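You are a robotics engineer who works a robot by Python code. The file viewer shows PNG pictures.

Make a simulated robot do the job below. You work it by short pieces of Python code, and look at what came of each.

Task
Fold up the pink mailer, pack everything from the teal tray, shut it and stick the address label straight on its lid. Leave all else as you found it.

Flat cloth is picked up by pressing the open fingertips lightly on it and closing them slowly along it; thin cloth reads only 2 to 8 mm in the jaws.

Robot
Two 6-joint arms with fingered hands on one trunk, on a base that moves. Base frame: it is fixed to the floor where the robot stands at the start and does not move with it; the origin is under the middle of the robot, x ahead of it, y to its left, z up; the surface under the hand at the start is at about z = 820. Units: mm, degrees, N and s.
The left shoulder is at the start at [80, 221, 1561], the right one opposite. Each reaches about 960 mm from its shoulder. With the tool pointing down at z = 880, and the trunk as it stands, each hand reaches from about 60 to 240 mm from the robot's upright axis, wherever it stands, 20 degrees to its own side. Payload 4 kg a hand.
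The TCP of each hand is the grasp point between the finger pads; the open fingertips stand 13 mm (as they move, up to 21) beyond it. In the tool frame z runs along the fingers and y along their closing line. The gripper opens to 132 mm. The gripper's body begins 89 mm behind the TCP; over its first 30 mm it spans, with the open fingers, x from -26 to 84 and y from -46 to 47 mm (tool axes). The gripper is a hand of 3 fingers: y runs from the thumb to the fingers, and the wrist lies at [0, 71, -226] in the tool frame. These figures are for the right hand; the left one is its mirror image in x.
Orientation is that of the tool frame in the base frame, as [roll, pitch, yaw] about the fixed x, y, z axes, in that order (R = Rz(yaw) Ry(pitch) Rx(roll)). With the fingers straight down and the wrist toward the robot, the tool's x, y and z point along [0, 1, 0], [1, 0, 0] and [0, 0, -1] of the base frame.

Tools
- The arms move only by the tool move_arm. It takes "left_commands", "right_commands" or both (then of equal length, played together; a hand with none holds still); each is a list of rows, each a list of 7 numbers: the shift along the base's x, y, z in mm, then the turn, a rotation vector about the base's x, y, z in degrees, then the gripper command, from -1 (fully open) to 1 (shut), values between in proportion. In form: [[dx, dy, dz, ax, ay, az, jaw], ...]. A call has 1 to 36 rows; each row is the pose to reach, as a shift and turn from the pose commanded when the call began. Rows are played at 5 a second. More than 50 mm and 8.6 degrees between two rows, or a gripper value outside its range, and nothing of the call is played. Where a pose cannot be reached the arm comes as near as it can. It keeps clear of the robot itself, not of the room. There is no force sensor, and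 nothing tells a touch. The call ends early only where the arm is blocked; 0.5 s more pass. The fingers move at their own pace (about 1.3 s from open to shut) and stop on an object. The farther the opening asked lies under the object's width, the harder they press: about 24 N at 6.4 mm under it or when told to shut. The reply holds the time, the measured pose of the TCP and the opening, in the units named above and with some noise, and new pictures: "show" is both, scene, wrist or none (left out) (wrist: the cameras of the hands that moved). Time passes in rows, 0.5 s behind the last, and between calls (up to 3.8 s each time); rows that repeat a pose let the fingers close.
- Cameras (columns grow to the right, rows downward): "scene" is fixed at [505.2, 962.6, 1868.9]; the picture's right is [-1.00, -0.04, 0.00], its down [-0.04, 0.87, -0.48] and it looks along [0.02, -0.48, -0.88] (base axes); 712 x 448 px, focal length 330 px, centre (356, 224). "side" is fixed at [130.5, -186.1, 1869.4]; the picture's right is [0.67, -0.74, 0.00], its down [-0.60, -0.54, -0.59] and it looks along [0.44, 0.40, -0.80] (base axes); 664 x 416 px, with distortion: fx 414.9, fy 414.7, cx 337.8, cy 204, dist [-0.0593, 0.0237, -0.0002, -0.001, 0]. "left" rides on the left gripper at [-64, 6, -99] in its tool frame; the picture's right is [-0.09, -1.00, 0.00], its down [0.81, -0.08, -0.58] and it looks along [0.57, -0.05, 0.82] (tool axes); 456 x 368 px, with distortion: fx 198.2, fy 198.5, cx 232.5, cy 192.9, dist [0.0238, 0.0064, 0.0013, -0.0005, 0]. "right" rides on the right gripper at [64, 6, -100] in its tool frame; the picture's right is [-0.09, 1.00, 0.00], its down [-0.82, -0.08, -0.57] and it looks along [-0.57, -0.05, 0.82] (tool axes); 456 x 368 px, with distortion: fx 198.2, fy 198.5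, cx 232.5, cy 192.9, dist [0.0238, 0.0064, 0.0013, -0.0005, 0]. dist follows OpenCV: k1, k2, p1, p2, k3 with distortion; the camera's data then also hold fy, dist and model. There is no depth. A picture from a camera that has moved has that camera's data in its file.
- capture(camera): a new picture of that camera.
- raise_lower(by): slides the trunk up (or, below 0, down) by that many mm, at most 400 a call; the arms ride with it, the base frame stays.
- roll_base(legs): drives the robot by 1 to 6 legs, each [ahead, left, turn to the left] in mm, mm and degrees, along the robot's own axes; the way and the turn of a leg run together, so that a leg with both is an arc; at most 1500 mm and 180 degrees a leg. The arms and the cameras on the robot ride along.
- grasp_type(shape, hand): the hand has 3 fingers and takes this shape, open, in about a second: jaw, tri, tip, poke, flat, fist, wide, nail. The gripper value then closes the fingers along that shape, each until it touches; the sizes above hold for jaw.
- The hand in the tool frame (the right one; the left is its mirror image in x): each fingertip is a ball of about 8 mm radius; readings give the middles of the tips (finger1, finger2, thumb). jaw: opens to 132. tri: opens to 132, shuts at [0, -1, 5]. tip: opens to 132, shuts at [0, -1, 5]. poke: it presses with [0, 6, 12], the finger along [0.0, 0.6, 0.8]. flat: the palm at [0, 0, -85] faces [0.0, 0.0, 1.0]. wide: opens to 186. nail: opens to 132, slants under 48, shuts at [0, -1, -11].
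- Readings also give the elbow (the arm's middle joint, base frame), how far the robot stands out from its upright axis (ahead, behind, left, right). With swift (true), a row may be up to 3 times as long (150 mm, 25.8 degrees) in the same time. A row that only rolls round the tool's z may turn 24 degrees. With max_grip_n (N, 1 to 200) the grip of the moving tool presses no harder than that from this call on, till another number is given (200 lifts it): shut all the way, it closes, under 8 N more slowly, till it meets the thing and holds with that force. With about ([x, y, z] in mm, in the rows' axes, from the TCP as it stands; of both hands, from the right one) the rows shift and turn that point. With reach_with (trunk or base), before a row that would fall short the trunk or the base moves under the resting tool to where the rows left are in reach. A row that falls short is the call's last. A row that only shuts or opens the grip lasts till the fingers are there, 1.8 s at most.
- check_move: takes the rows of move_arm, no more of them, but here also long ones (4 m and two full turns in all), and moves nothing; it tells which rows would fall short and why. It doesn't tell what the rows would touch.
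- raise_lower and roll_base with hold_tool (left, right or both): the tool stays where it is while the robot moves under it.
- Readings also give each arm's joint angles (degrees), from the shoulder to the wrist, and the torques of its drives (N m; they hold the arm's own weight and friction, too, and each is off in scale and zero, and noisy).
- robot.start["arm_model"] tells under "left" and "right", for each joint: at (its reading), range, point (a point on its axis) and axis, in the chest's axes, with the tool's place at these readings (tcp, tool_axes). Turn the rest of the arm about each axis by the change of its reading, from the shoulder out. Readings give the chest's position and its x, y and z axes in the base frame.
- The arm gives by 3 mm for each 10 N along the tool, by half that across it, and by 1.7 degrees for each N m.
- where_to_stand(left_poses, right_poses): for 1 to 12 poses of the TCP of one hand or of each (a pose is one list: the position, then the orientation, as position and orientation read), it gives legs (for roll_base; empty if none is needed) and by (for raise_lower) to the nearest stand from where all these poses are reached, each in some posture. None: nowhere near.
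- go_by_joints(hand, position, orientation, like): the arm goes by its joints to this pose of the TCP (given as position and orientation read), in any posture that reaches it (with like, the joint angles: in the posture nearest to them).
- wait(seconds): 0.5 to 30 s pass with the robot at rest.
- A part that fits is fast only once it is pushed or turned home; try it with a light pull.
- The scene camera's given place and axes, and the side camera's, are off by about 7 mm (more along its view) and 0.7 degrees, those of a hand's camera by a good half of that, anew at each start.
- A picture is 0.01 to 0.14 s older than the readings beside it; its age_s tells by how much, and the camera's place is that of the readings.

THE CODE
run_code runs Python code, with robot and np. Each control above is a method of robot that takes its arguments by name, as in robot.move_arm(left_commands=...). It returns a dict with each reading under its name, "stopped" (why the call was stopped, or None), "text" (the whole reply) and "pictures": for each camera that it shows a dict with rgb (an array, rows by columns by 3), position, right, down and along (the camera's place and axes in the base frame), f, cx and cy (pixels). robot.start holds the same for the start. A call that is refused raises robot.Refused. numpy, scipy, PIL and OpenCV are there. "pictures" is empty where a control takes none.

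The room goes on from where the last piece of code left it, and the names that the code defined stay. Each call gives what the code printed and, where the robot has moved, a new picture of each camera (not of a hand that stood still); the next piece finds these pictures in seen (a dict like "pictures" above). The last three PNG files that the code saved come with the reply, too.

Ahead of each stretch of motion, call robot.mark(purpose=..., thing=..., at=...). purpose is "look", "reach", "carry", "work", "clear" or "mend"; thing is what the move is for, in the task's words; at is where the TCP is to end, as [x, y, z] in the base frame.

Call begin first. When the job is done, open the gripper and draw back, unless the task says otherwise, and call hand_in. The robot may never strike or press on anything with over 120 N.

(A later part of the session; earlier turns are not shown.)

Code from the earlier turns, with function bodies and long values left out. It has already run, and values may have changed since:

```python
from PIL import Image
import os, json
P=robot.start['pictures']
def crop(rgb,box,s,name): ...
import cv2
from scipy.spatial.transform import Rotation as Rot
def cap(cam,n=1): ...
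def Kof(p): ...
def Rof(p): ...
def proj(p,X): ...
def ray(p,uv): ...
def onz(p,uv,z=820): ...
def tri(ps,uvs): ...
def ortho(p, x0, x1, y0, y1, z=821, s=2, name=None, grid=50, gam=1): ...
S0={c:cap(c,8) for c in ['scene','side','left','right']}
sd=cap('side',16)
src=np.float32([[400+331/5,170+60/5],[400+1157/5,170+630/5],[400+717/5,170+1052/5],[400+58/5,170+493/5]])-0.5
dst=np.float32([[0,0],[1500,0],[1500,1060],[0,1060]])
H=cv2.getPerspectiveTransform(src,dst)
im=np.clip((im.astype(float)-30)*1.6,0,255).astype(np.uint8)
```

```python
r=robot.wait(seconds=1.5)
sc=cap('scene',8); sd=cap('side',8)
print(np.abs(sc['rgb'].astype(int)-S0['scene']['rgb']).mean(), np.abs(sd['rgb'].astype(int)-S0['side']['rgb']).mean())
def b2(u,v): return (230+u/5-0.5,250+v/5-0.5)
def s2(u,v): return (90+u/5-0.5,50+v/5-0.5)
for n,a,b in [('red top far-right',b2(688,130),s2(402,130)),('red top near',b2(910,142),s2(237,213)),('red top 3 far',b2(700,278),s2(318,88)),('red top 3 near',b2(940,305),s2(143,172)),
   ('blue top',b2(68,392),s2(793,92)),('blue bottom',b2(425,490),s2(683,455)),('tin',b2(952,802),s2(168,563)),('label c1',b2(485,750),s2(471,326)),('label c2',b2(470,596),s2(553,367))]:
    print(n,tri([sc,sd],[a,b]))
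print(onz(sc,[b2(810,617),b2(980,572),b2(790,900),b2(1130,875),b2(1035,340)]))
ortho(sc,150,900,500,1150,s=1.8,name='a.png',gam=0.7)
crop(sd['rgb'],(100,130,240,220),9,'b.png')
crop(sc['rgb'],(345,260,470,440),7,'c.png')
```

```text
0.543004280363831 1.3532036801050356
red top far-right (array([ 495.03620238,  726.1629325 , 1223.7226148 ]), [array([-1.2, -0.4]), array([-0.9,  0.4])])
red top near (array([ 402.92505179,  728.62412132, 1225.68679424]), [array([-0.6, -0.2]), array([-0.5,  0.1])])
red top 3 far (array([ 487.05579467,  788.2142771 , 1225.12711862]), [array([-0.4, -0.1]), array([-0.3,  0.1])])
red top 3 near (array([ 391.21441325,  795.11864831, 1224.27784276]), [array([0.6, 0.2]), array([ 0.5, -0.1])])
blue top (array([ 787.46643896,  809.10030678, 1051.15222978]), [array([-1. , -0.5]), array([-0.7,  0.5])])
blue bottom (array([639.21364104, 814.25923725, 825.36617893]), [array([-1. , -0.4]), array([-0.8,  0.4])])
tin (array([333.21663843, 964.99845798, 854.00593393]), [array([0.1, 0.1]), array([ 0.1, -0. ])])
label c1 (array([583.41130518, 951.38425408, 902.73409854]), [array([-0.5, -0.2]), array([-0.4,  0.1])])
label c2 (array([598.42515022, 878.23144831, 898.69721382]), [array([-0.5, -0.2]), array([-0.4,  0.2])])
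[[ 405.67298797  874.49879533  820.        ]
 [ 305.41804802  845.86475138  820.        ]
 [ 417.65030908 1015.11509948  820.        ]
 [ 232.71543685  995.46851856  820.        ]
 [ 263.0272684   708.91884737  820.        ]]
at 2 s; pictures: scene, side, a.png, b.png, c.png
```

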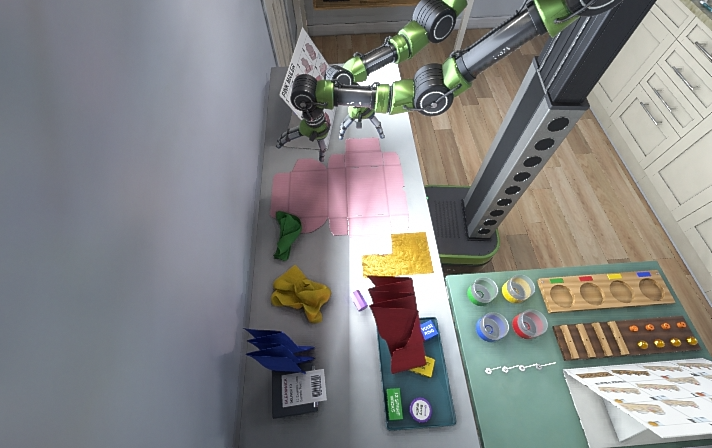

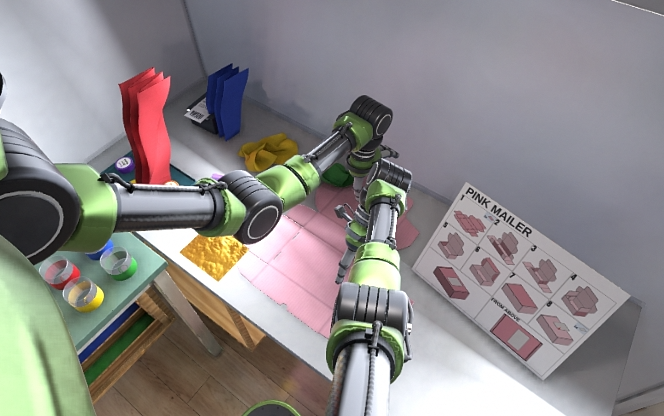

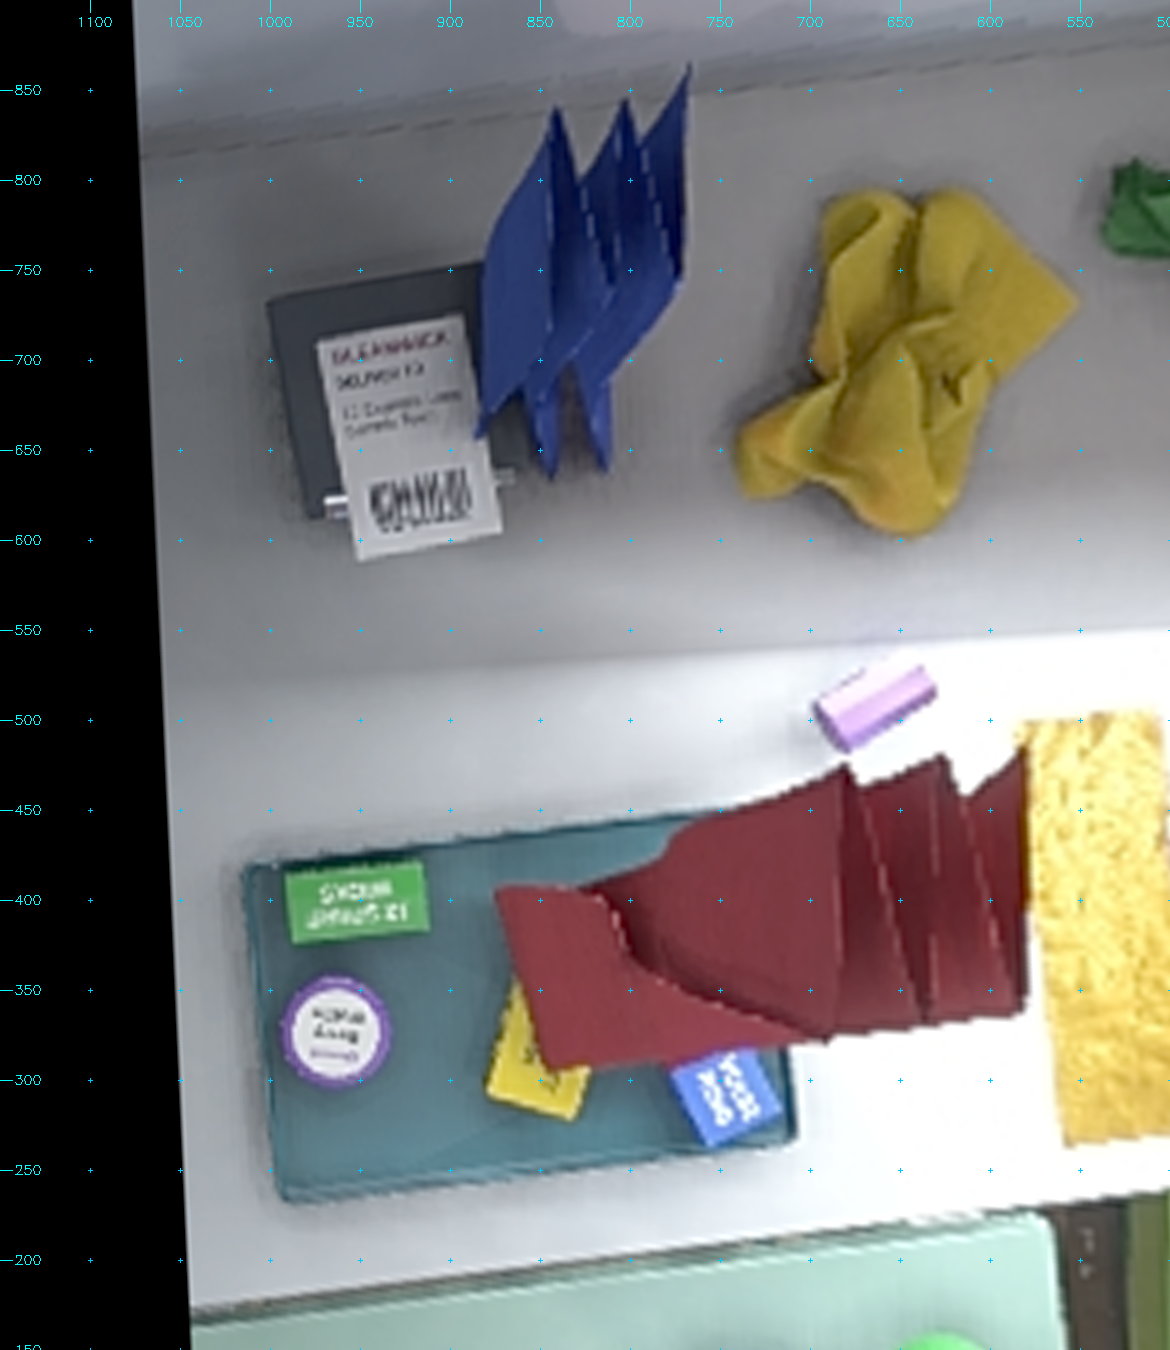

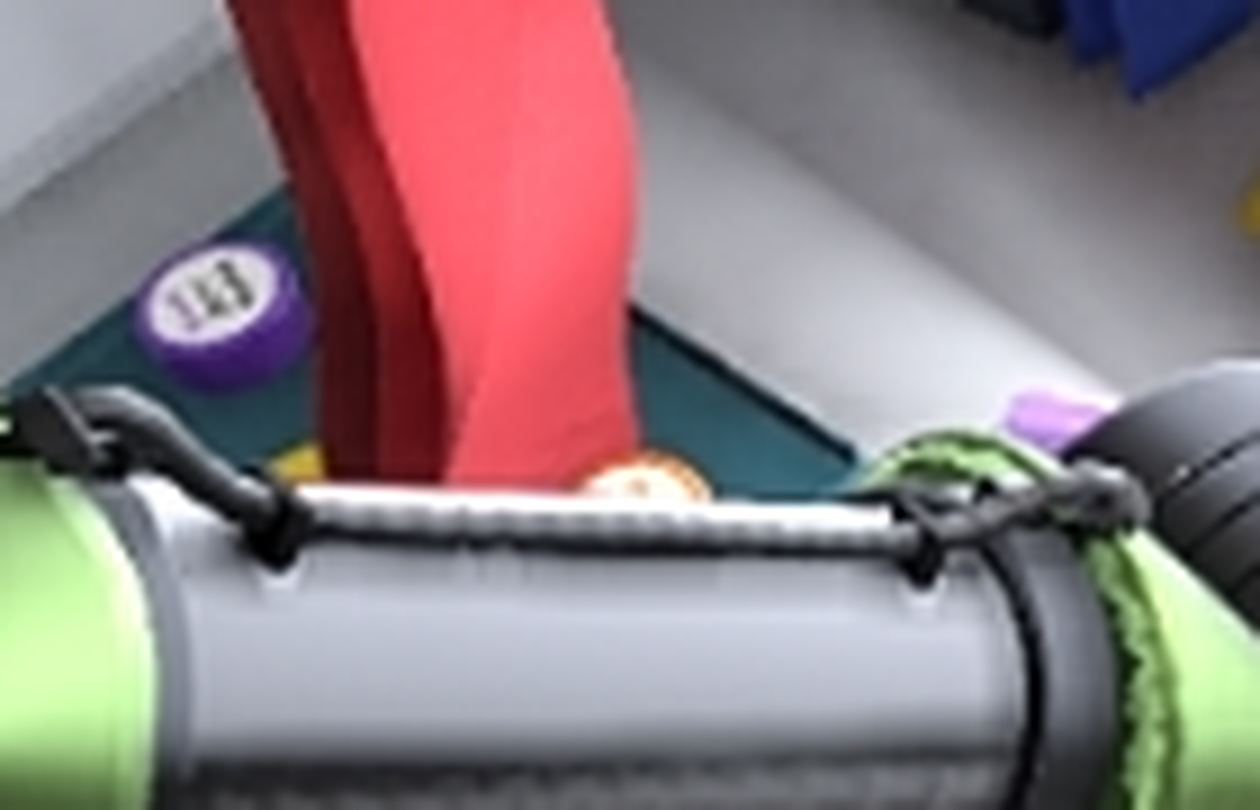

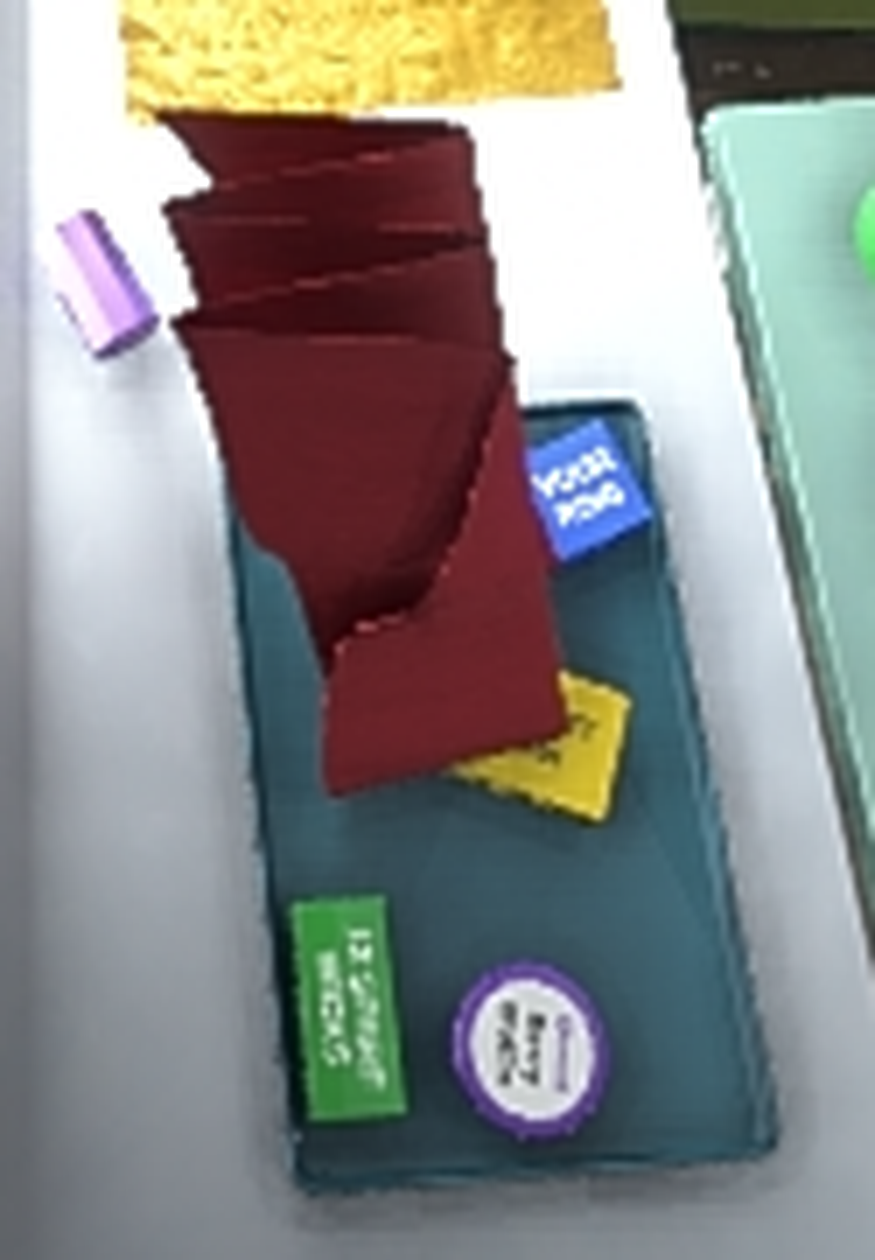

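```python
R0=cap('right',12); L0=cap('left',12)
crop(R0['rgb'],(80,50,400,240),4.5,'a.png')
crop(L0['rgb'],(200,0,456,280),4.5,'b.png')
def g(im,gam=0.6): return (255*(im/255.)**gam).astype(np.uint8)
A=np.hstack([np.array(crop(g(R0['rgb']),(70,160,150,240),8,'t.png')),np.array(crop(g(R0['rgb']),(325,120,405,200),8,'t.png'))])
B=np.hstack([np.array(crop(g(L0['rgb']),(55,120,135,200),8,'t.png')),np.array(crop(g(L0['rgb']),(325,160,405,240),8,'t.png'))])
os.remove('t.png')
Image.fromarray(np.vstack([A,B])).save('c.png')
```

```text
at 2 s; pictures: a.png, b.png, c.png
```

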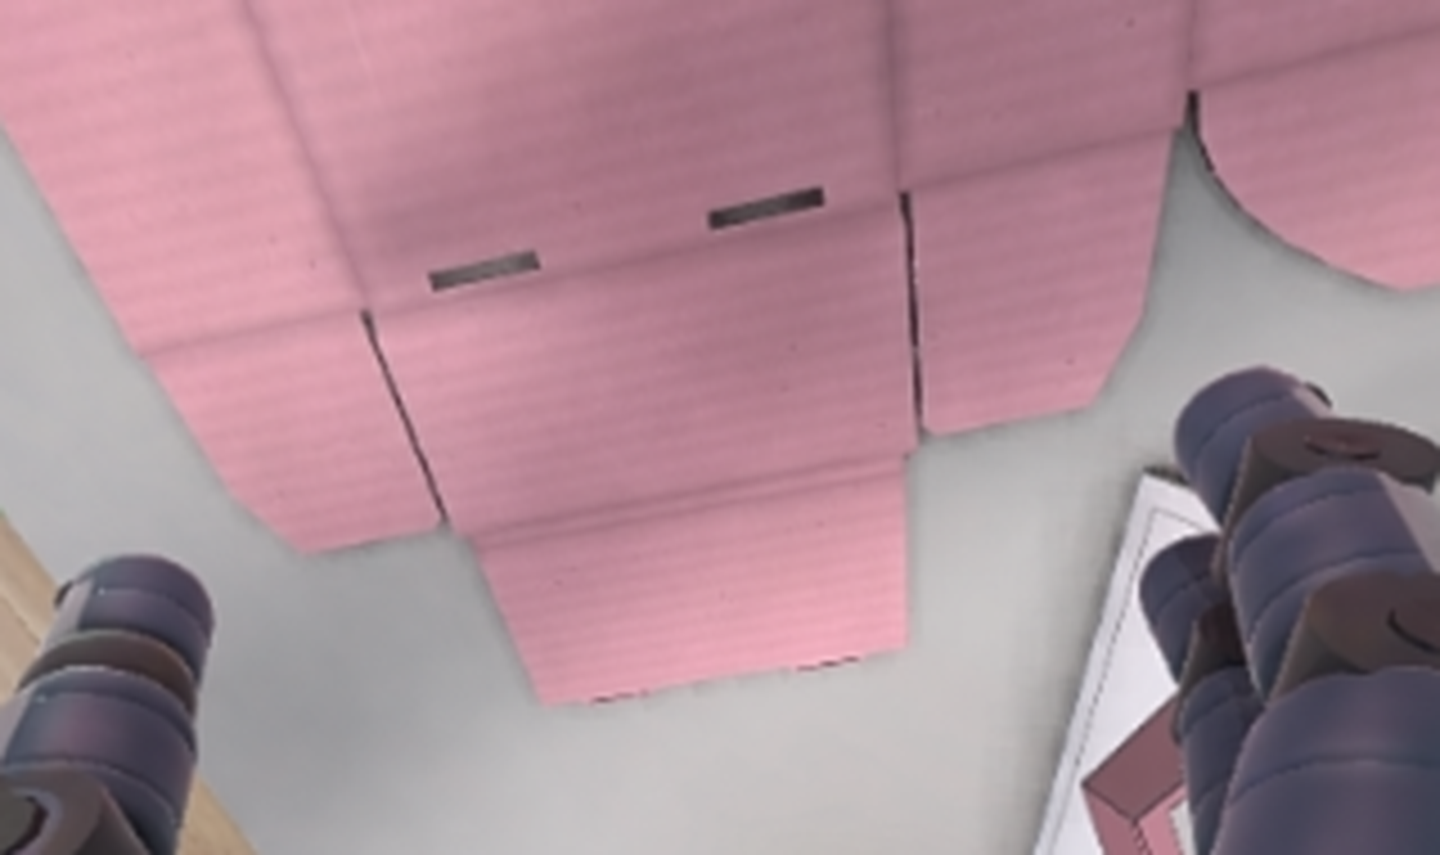

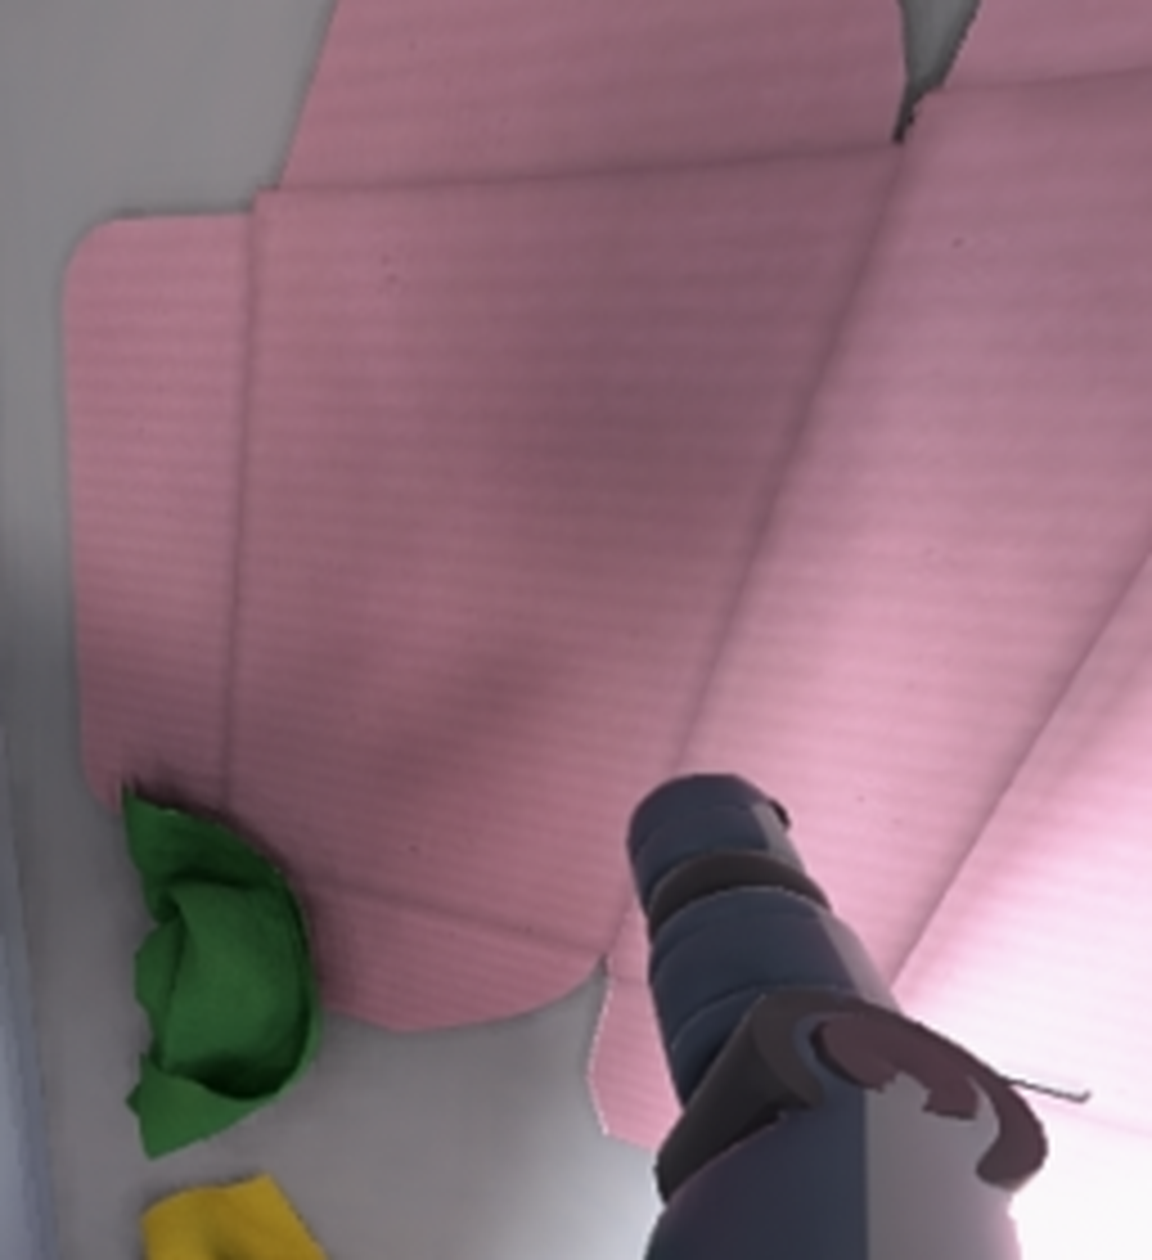

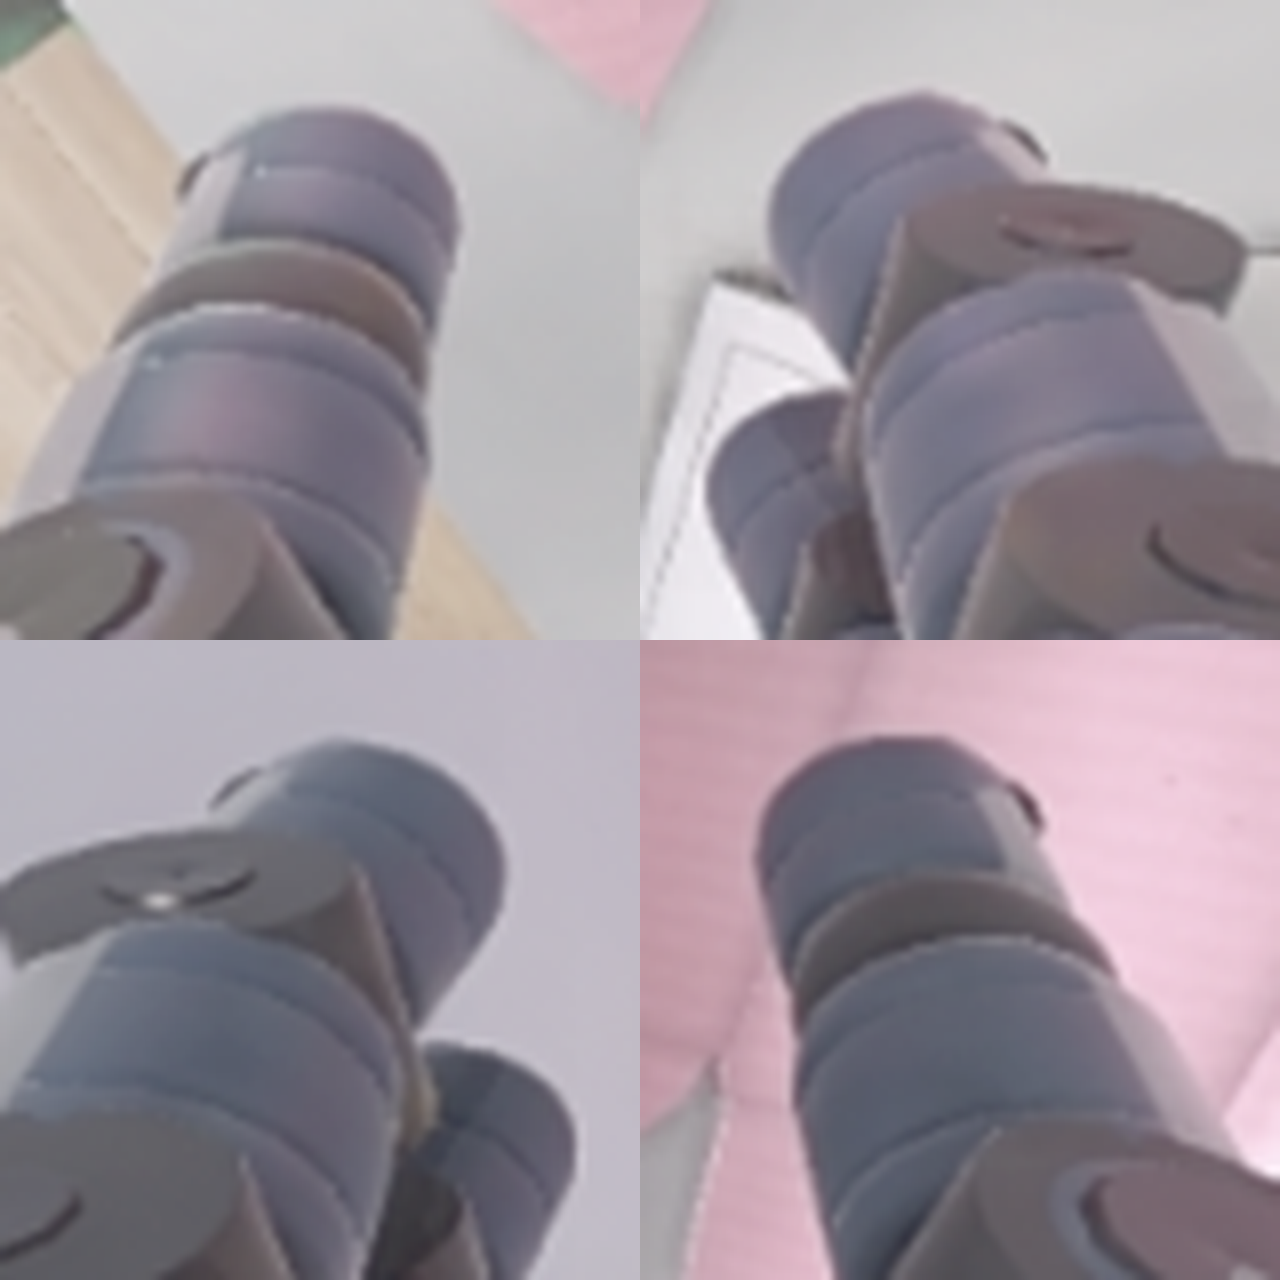

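```python
crop(g(sd['rgb'],0.6),(60,230,360,416),4.5,'a.png')
crop(g(sc['rgb'],0.6),(400,150,620,330),5,'b.png')
ortho(sd,-500,900,-400,1200,z=0,s=0.8,name='c.png',grid=100,gam=0.6)
AM=robot.start['arm_model']
def fk_chest(hand,q,full=False):
    m=AM[hand]; T=np.eye(4); pts=[]
    for i in range(7):
        p=np.array(m['point'][i]); a=np.array(m['axis'][i])
        pts.append(T[:3,:3]@p+T[:3,3])
        if i==2: continue
        a=a/np.linalg.norm(a)
        Rm=Rot.from_rotvec(a*np.radians(q[i]-m['at'][i])).as_matrix()
        Ti=np.eye(4); Ti[:3,:3]=Rm; Ti[:3,3]=p-Rm@p; T=T@Ti
    P=T[:3,:3]@np.array(m['tcp'])+T[:3,3]; Rt=T[:3,:3]@np.array(m['tool_axes']).T
    return (P,Rt,np.array(pts)) if full else (P,Rt)
print(fk_chest('left',[0,0,0,0,0,0,0],True))
print(fk_chest('right',[0,0,0,0,0,0,0],True))
print(r['text'])
```

```text
(array([ 168.60943454,  220.26800343, -934.45742655]), array([[ 1.60455824e-04,  7.63920533e-01,  6.45322560e-01],
       [ 1.00000033e+00, -8.35928872e-04,  6.68798481e-04],
       [ 1.06175312e-03,  6.45322943e-01, -7.63920019e-01]]), array([[ 7.43000000e+01,  2.19300000e+02,  1.04200000e+02],
       [ 7.46000000e+01,  2.19400000e+02,  6.00000000e-01],
       [ 7.49940938e+01,  2.19527024e+02, -1.11959311e+02],
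       [ 1.13866449e+02,  2.19709682e+02, -3.74331807e+02],
       [ 7.63570762e+01,  2.19895088e+02, -4.83870442e+02],
       [ 7.70893852e+01,  2.20040180e+02, -7.16490933e+02],
       [ 7.73007190e+01,  2.20133725e+02, -7.86485266e+02]]))
(array([ 168.65947102, -221.50695491, -934.82456067]), array([[ 6.54110529e-05,  7.63913834e-01,  6.45343763e-01],
       [ 1.00000003e+00, -6.09067576e-04,  6.25113935e-04],
       [ 8.74308779e-04,  6.45343152e-01, -7.63913828e-01]]), array([[ 7.43000000e+01, -2.22400000e+02,  1.03800000e+02],
       [ 7.46114968e+01, -2.22273373e+02,  2.00063054e-01],
       [ 7.50976507e+01, -2.22193284e+02, -1.12324811e+02],
       [ 1.13907479e+02, -2.21973815e+02, -3.74699732e+02],
       [ 7.63752569e+01, -2.21830817e+02, -4.84242106e+02],
       [ 7.70830522e+01, -2.21637613e+02, -7.16871128e+02],
       [ 7.72436243e+01, -2.21577869e+02, -7.86817541e+02]]))
t: 1.5
left_position: [728.5, 221.6, 1030.6]
left_orientation: [151.5, 0.1, 90.0]
left_opening: 132.0
left_shape: jaw
left_fingertips: [[-11.6, 74.4, 4.5], [12.3, 73.4, 5.2], [-0.2, -75.2, 4.2]]
left_joint angles: [0.0, 36.7, 0.0, 56.6, 0.0, -104.6, -0.1]
left_joint torques: [-1.55, 20.14, -1.47, 6.98, 0.04, 0.02, -0.15]
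left_elbow: [334.6, 220.1, 1280.9]
right_position: [528.6, 102.8, 990.7]
right_orientation: [-179.9, 0.1, 90.0]
right_opening: 132.4
right_shape: jaw
right_fingertips: [[11.4, 74.1, 5.1], [-13.0, 74.2, 5.3], [-0.1, -75.0, 3.8]]
right_joint angles: [-32.0, 41.2, 0.0, 40.8, 22.1, -115.7, 35.6]
right_joint torques: [-0.33, 21.81, 0.31, 6.98, 0.25, -0.47, -0.01]
right_elbow: [314.0, -76.6, 1304.4]
trunk travel left (down, up): [-814.0, 26.0]
robot x, y, heading: [-0.6, 2.6, 0.0]
stands out: [807.0, 290.0, 294.0, 318.0]
chest position: [5.6, 1.0, 1561.3]
chest axes: [[1.0, 0.0, -0.0034], [0.0, 1.0, -0.0009], [0.0034, 0.0009, 1.0]]
at 2 s; pictures: a.png, b.png, c.png
```

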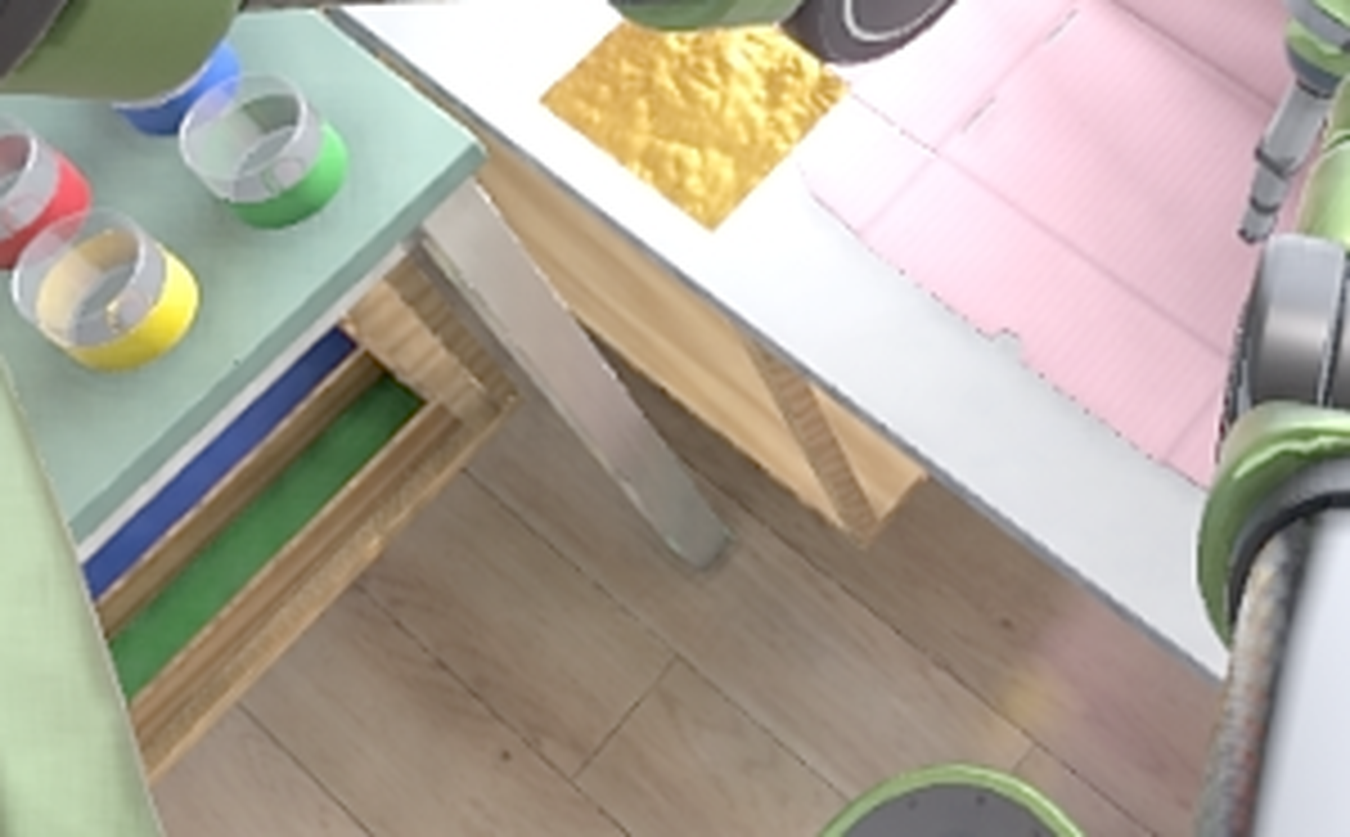

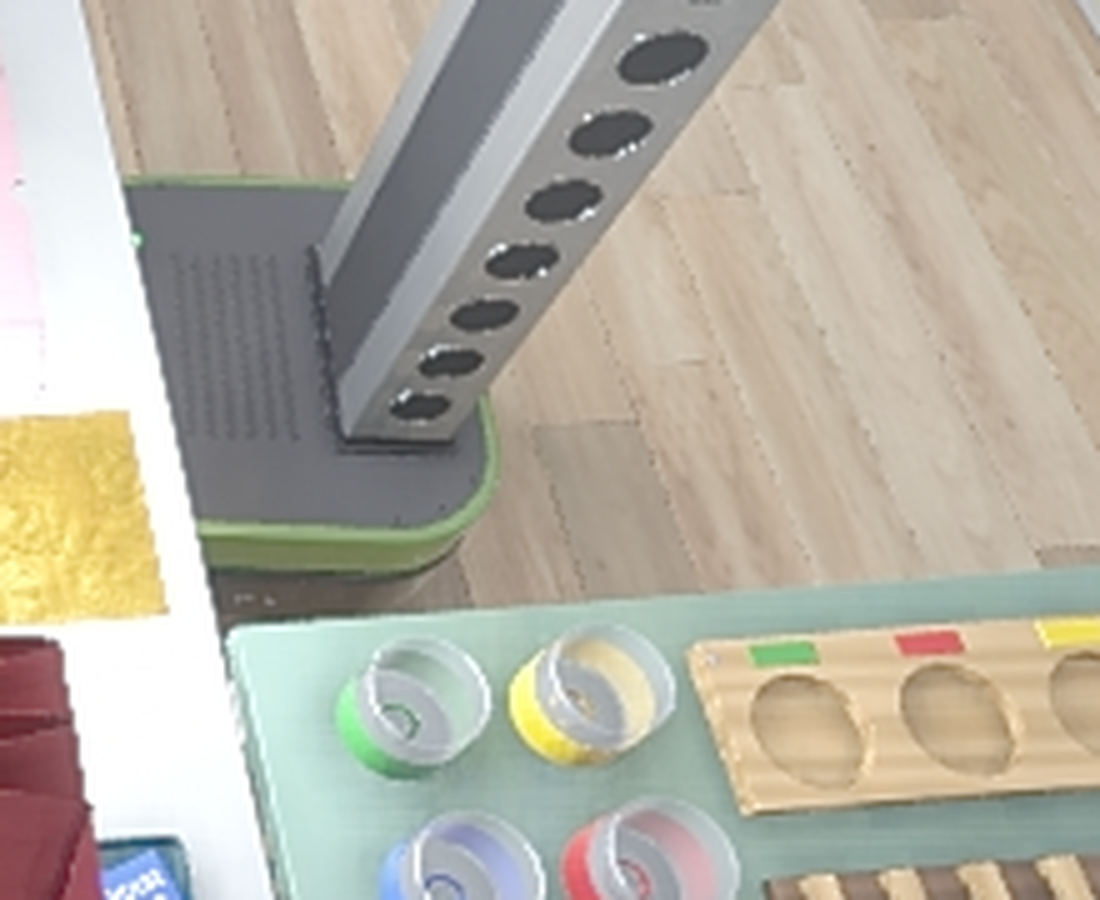

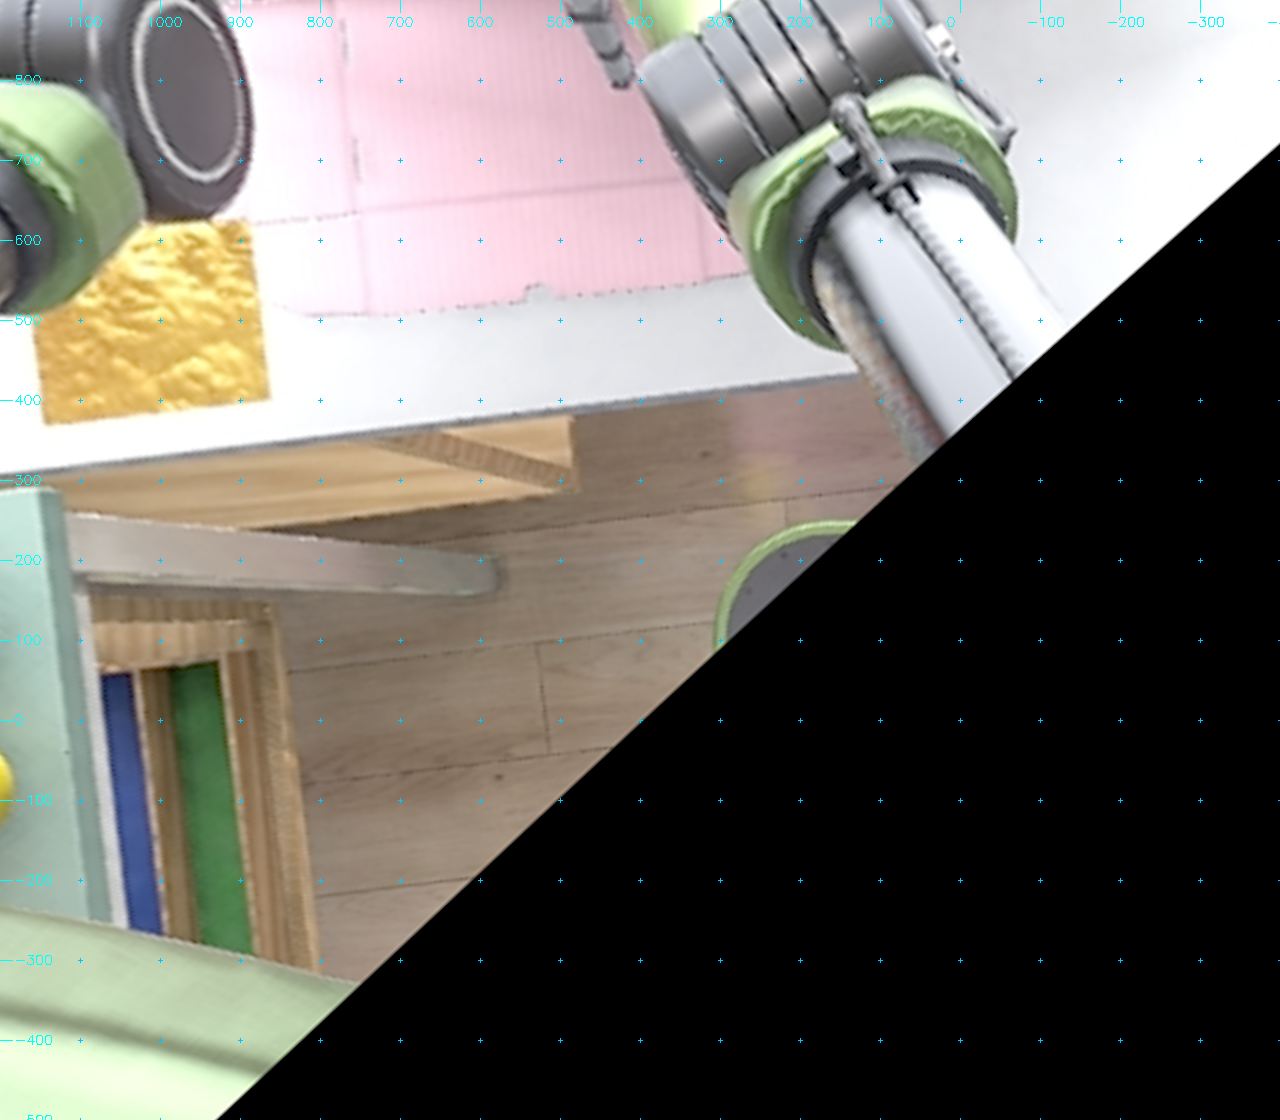

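```python
def RofRPY(o): return Rot.from_euler('xyz',o,degrees=True).as_matrix()
def pose(r,h): return np.array(r[h+'_position'],float),RofRPY(r[h+'_orientation'])
def toolview(p,Pt,Rt,x=0,s=6,name=None,y0=-100,y1=100,z0=-100,z1=30,gam=0.6):
    ys=np.arange(y0,y1,1/s); zs=np.arange(z0,z1,1/s); Y,Z=np.meshgrid(ys,zs)
    X=np.c_[np.full(Y.size,x),Y.ravel(),Z.ravel()]@Rt.T+Pt
    uv=proj(p,X)
    im=cv2.remap(g(p['rgb'],gam),uv[:,0].reshape(Y.shape).astype(np.float32),uv[:,1].reshape(Y.shape).astype(np.float32),cv2.INTER_CUBIC)
    for y in range(int(np.ceil(y0/10))*10,y1,10):
        cv2.putText(im,str(y),(int((y-y0)*s)-10,12),0,0.4,(0,255,255),1)
        for z in range(int(np.ceil(z0/10))*10,z1,10):
            cv2.drawMarker(im,(int((y-y0)*s),int((z-z0)*s)),(0,255,255),cv2.MARKER_CROSS,5,1)
    for z in range(int(np.ceil(z0/10))*10,z1,10): cv2.putText(im,str(z),(0,int((z-z0)*s)+4),0,0.4,(0,255,255),1)
    if name: Image.fromarray(im).save(name)
    return im
rr=robot.capture(camera='right'); print(rr.keys())
Pt,Rt=pose(r,'right')
print((R0['position']-Pt)@Rt, Rof(R0)@Rt)
toolview(R0,Pt,Rt,0,name='a.png')
toolview(sc,Pt,Rt,0,s=3,name='b.png',y0=-160,y1=200,z0=-320,z1=30)
Pl,Rl=pose(r,'left')
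toolview(sc,Pl,Rl,0,s=3,name='c.png',y0=-160,y1=200,z0=-320,z1=30)
```

```text
dict_keys(['stopped', 'text', 'taken', 'pictures'])
[ 63.02571997   8.02561149 -99.92431227] [[-9.15968934e-02  9.95801729e-01  1.21868670e-04]
 [-8.14705292e-01 -7.49039381e-02 -5.75149092e-01]
 [-5.72673367e-01 -5.26724122e-02  8.17993925e-01]]
at 2 s; pictures: a.png, b.png, c.png
```

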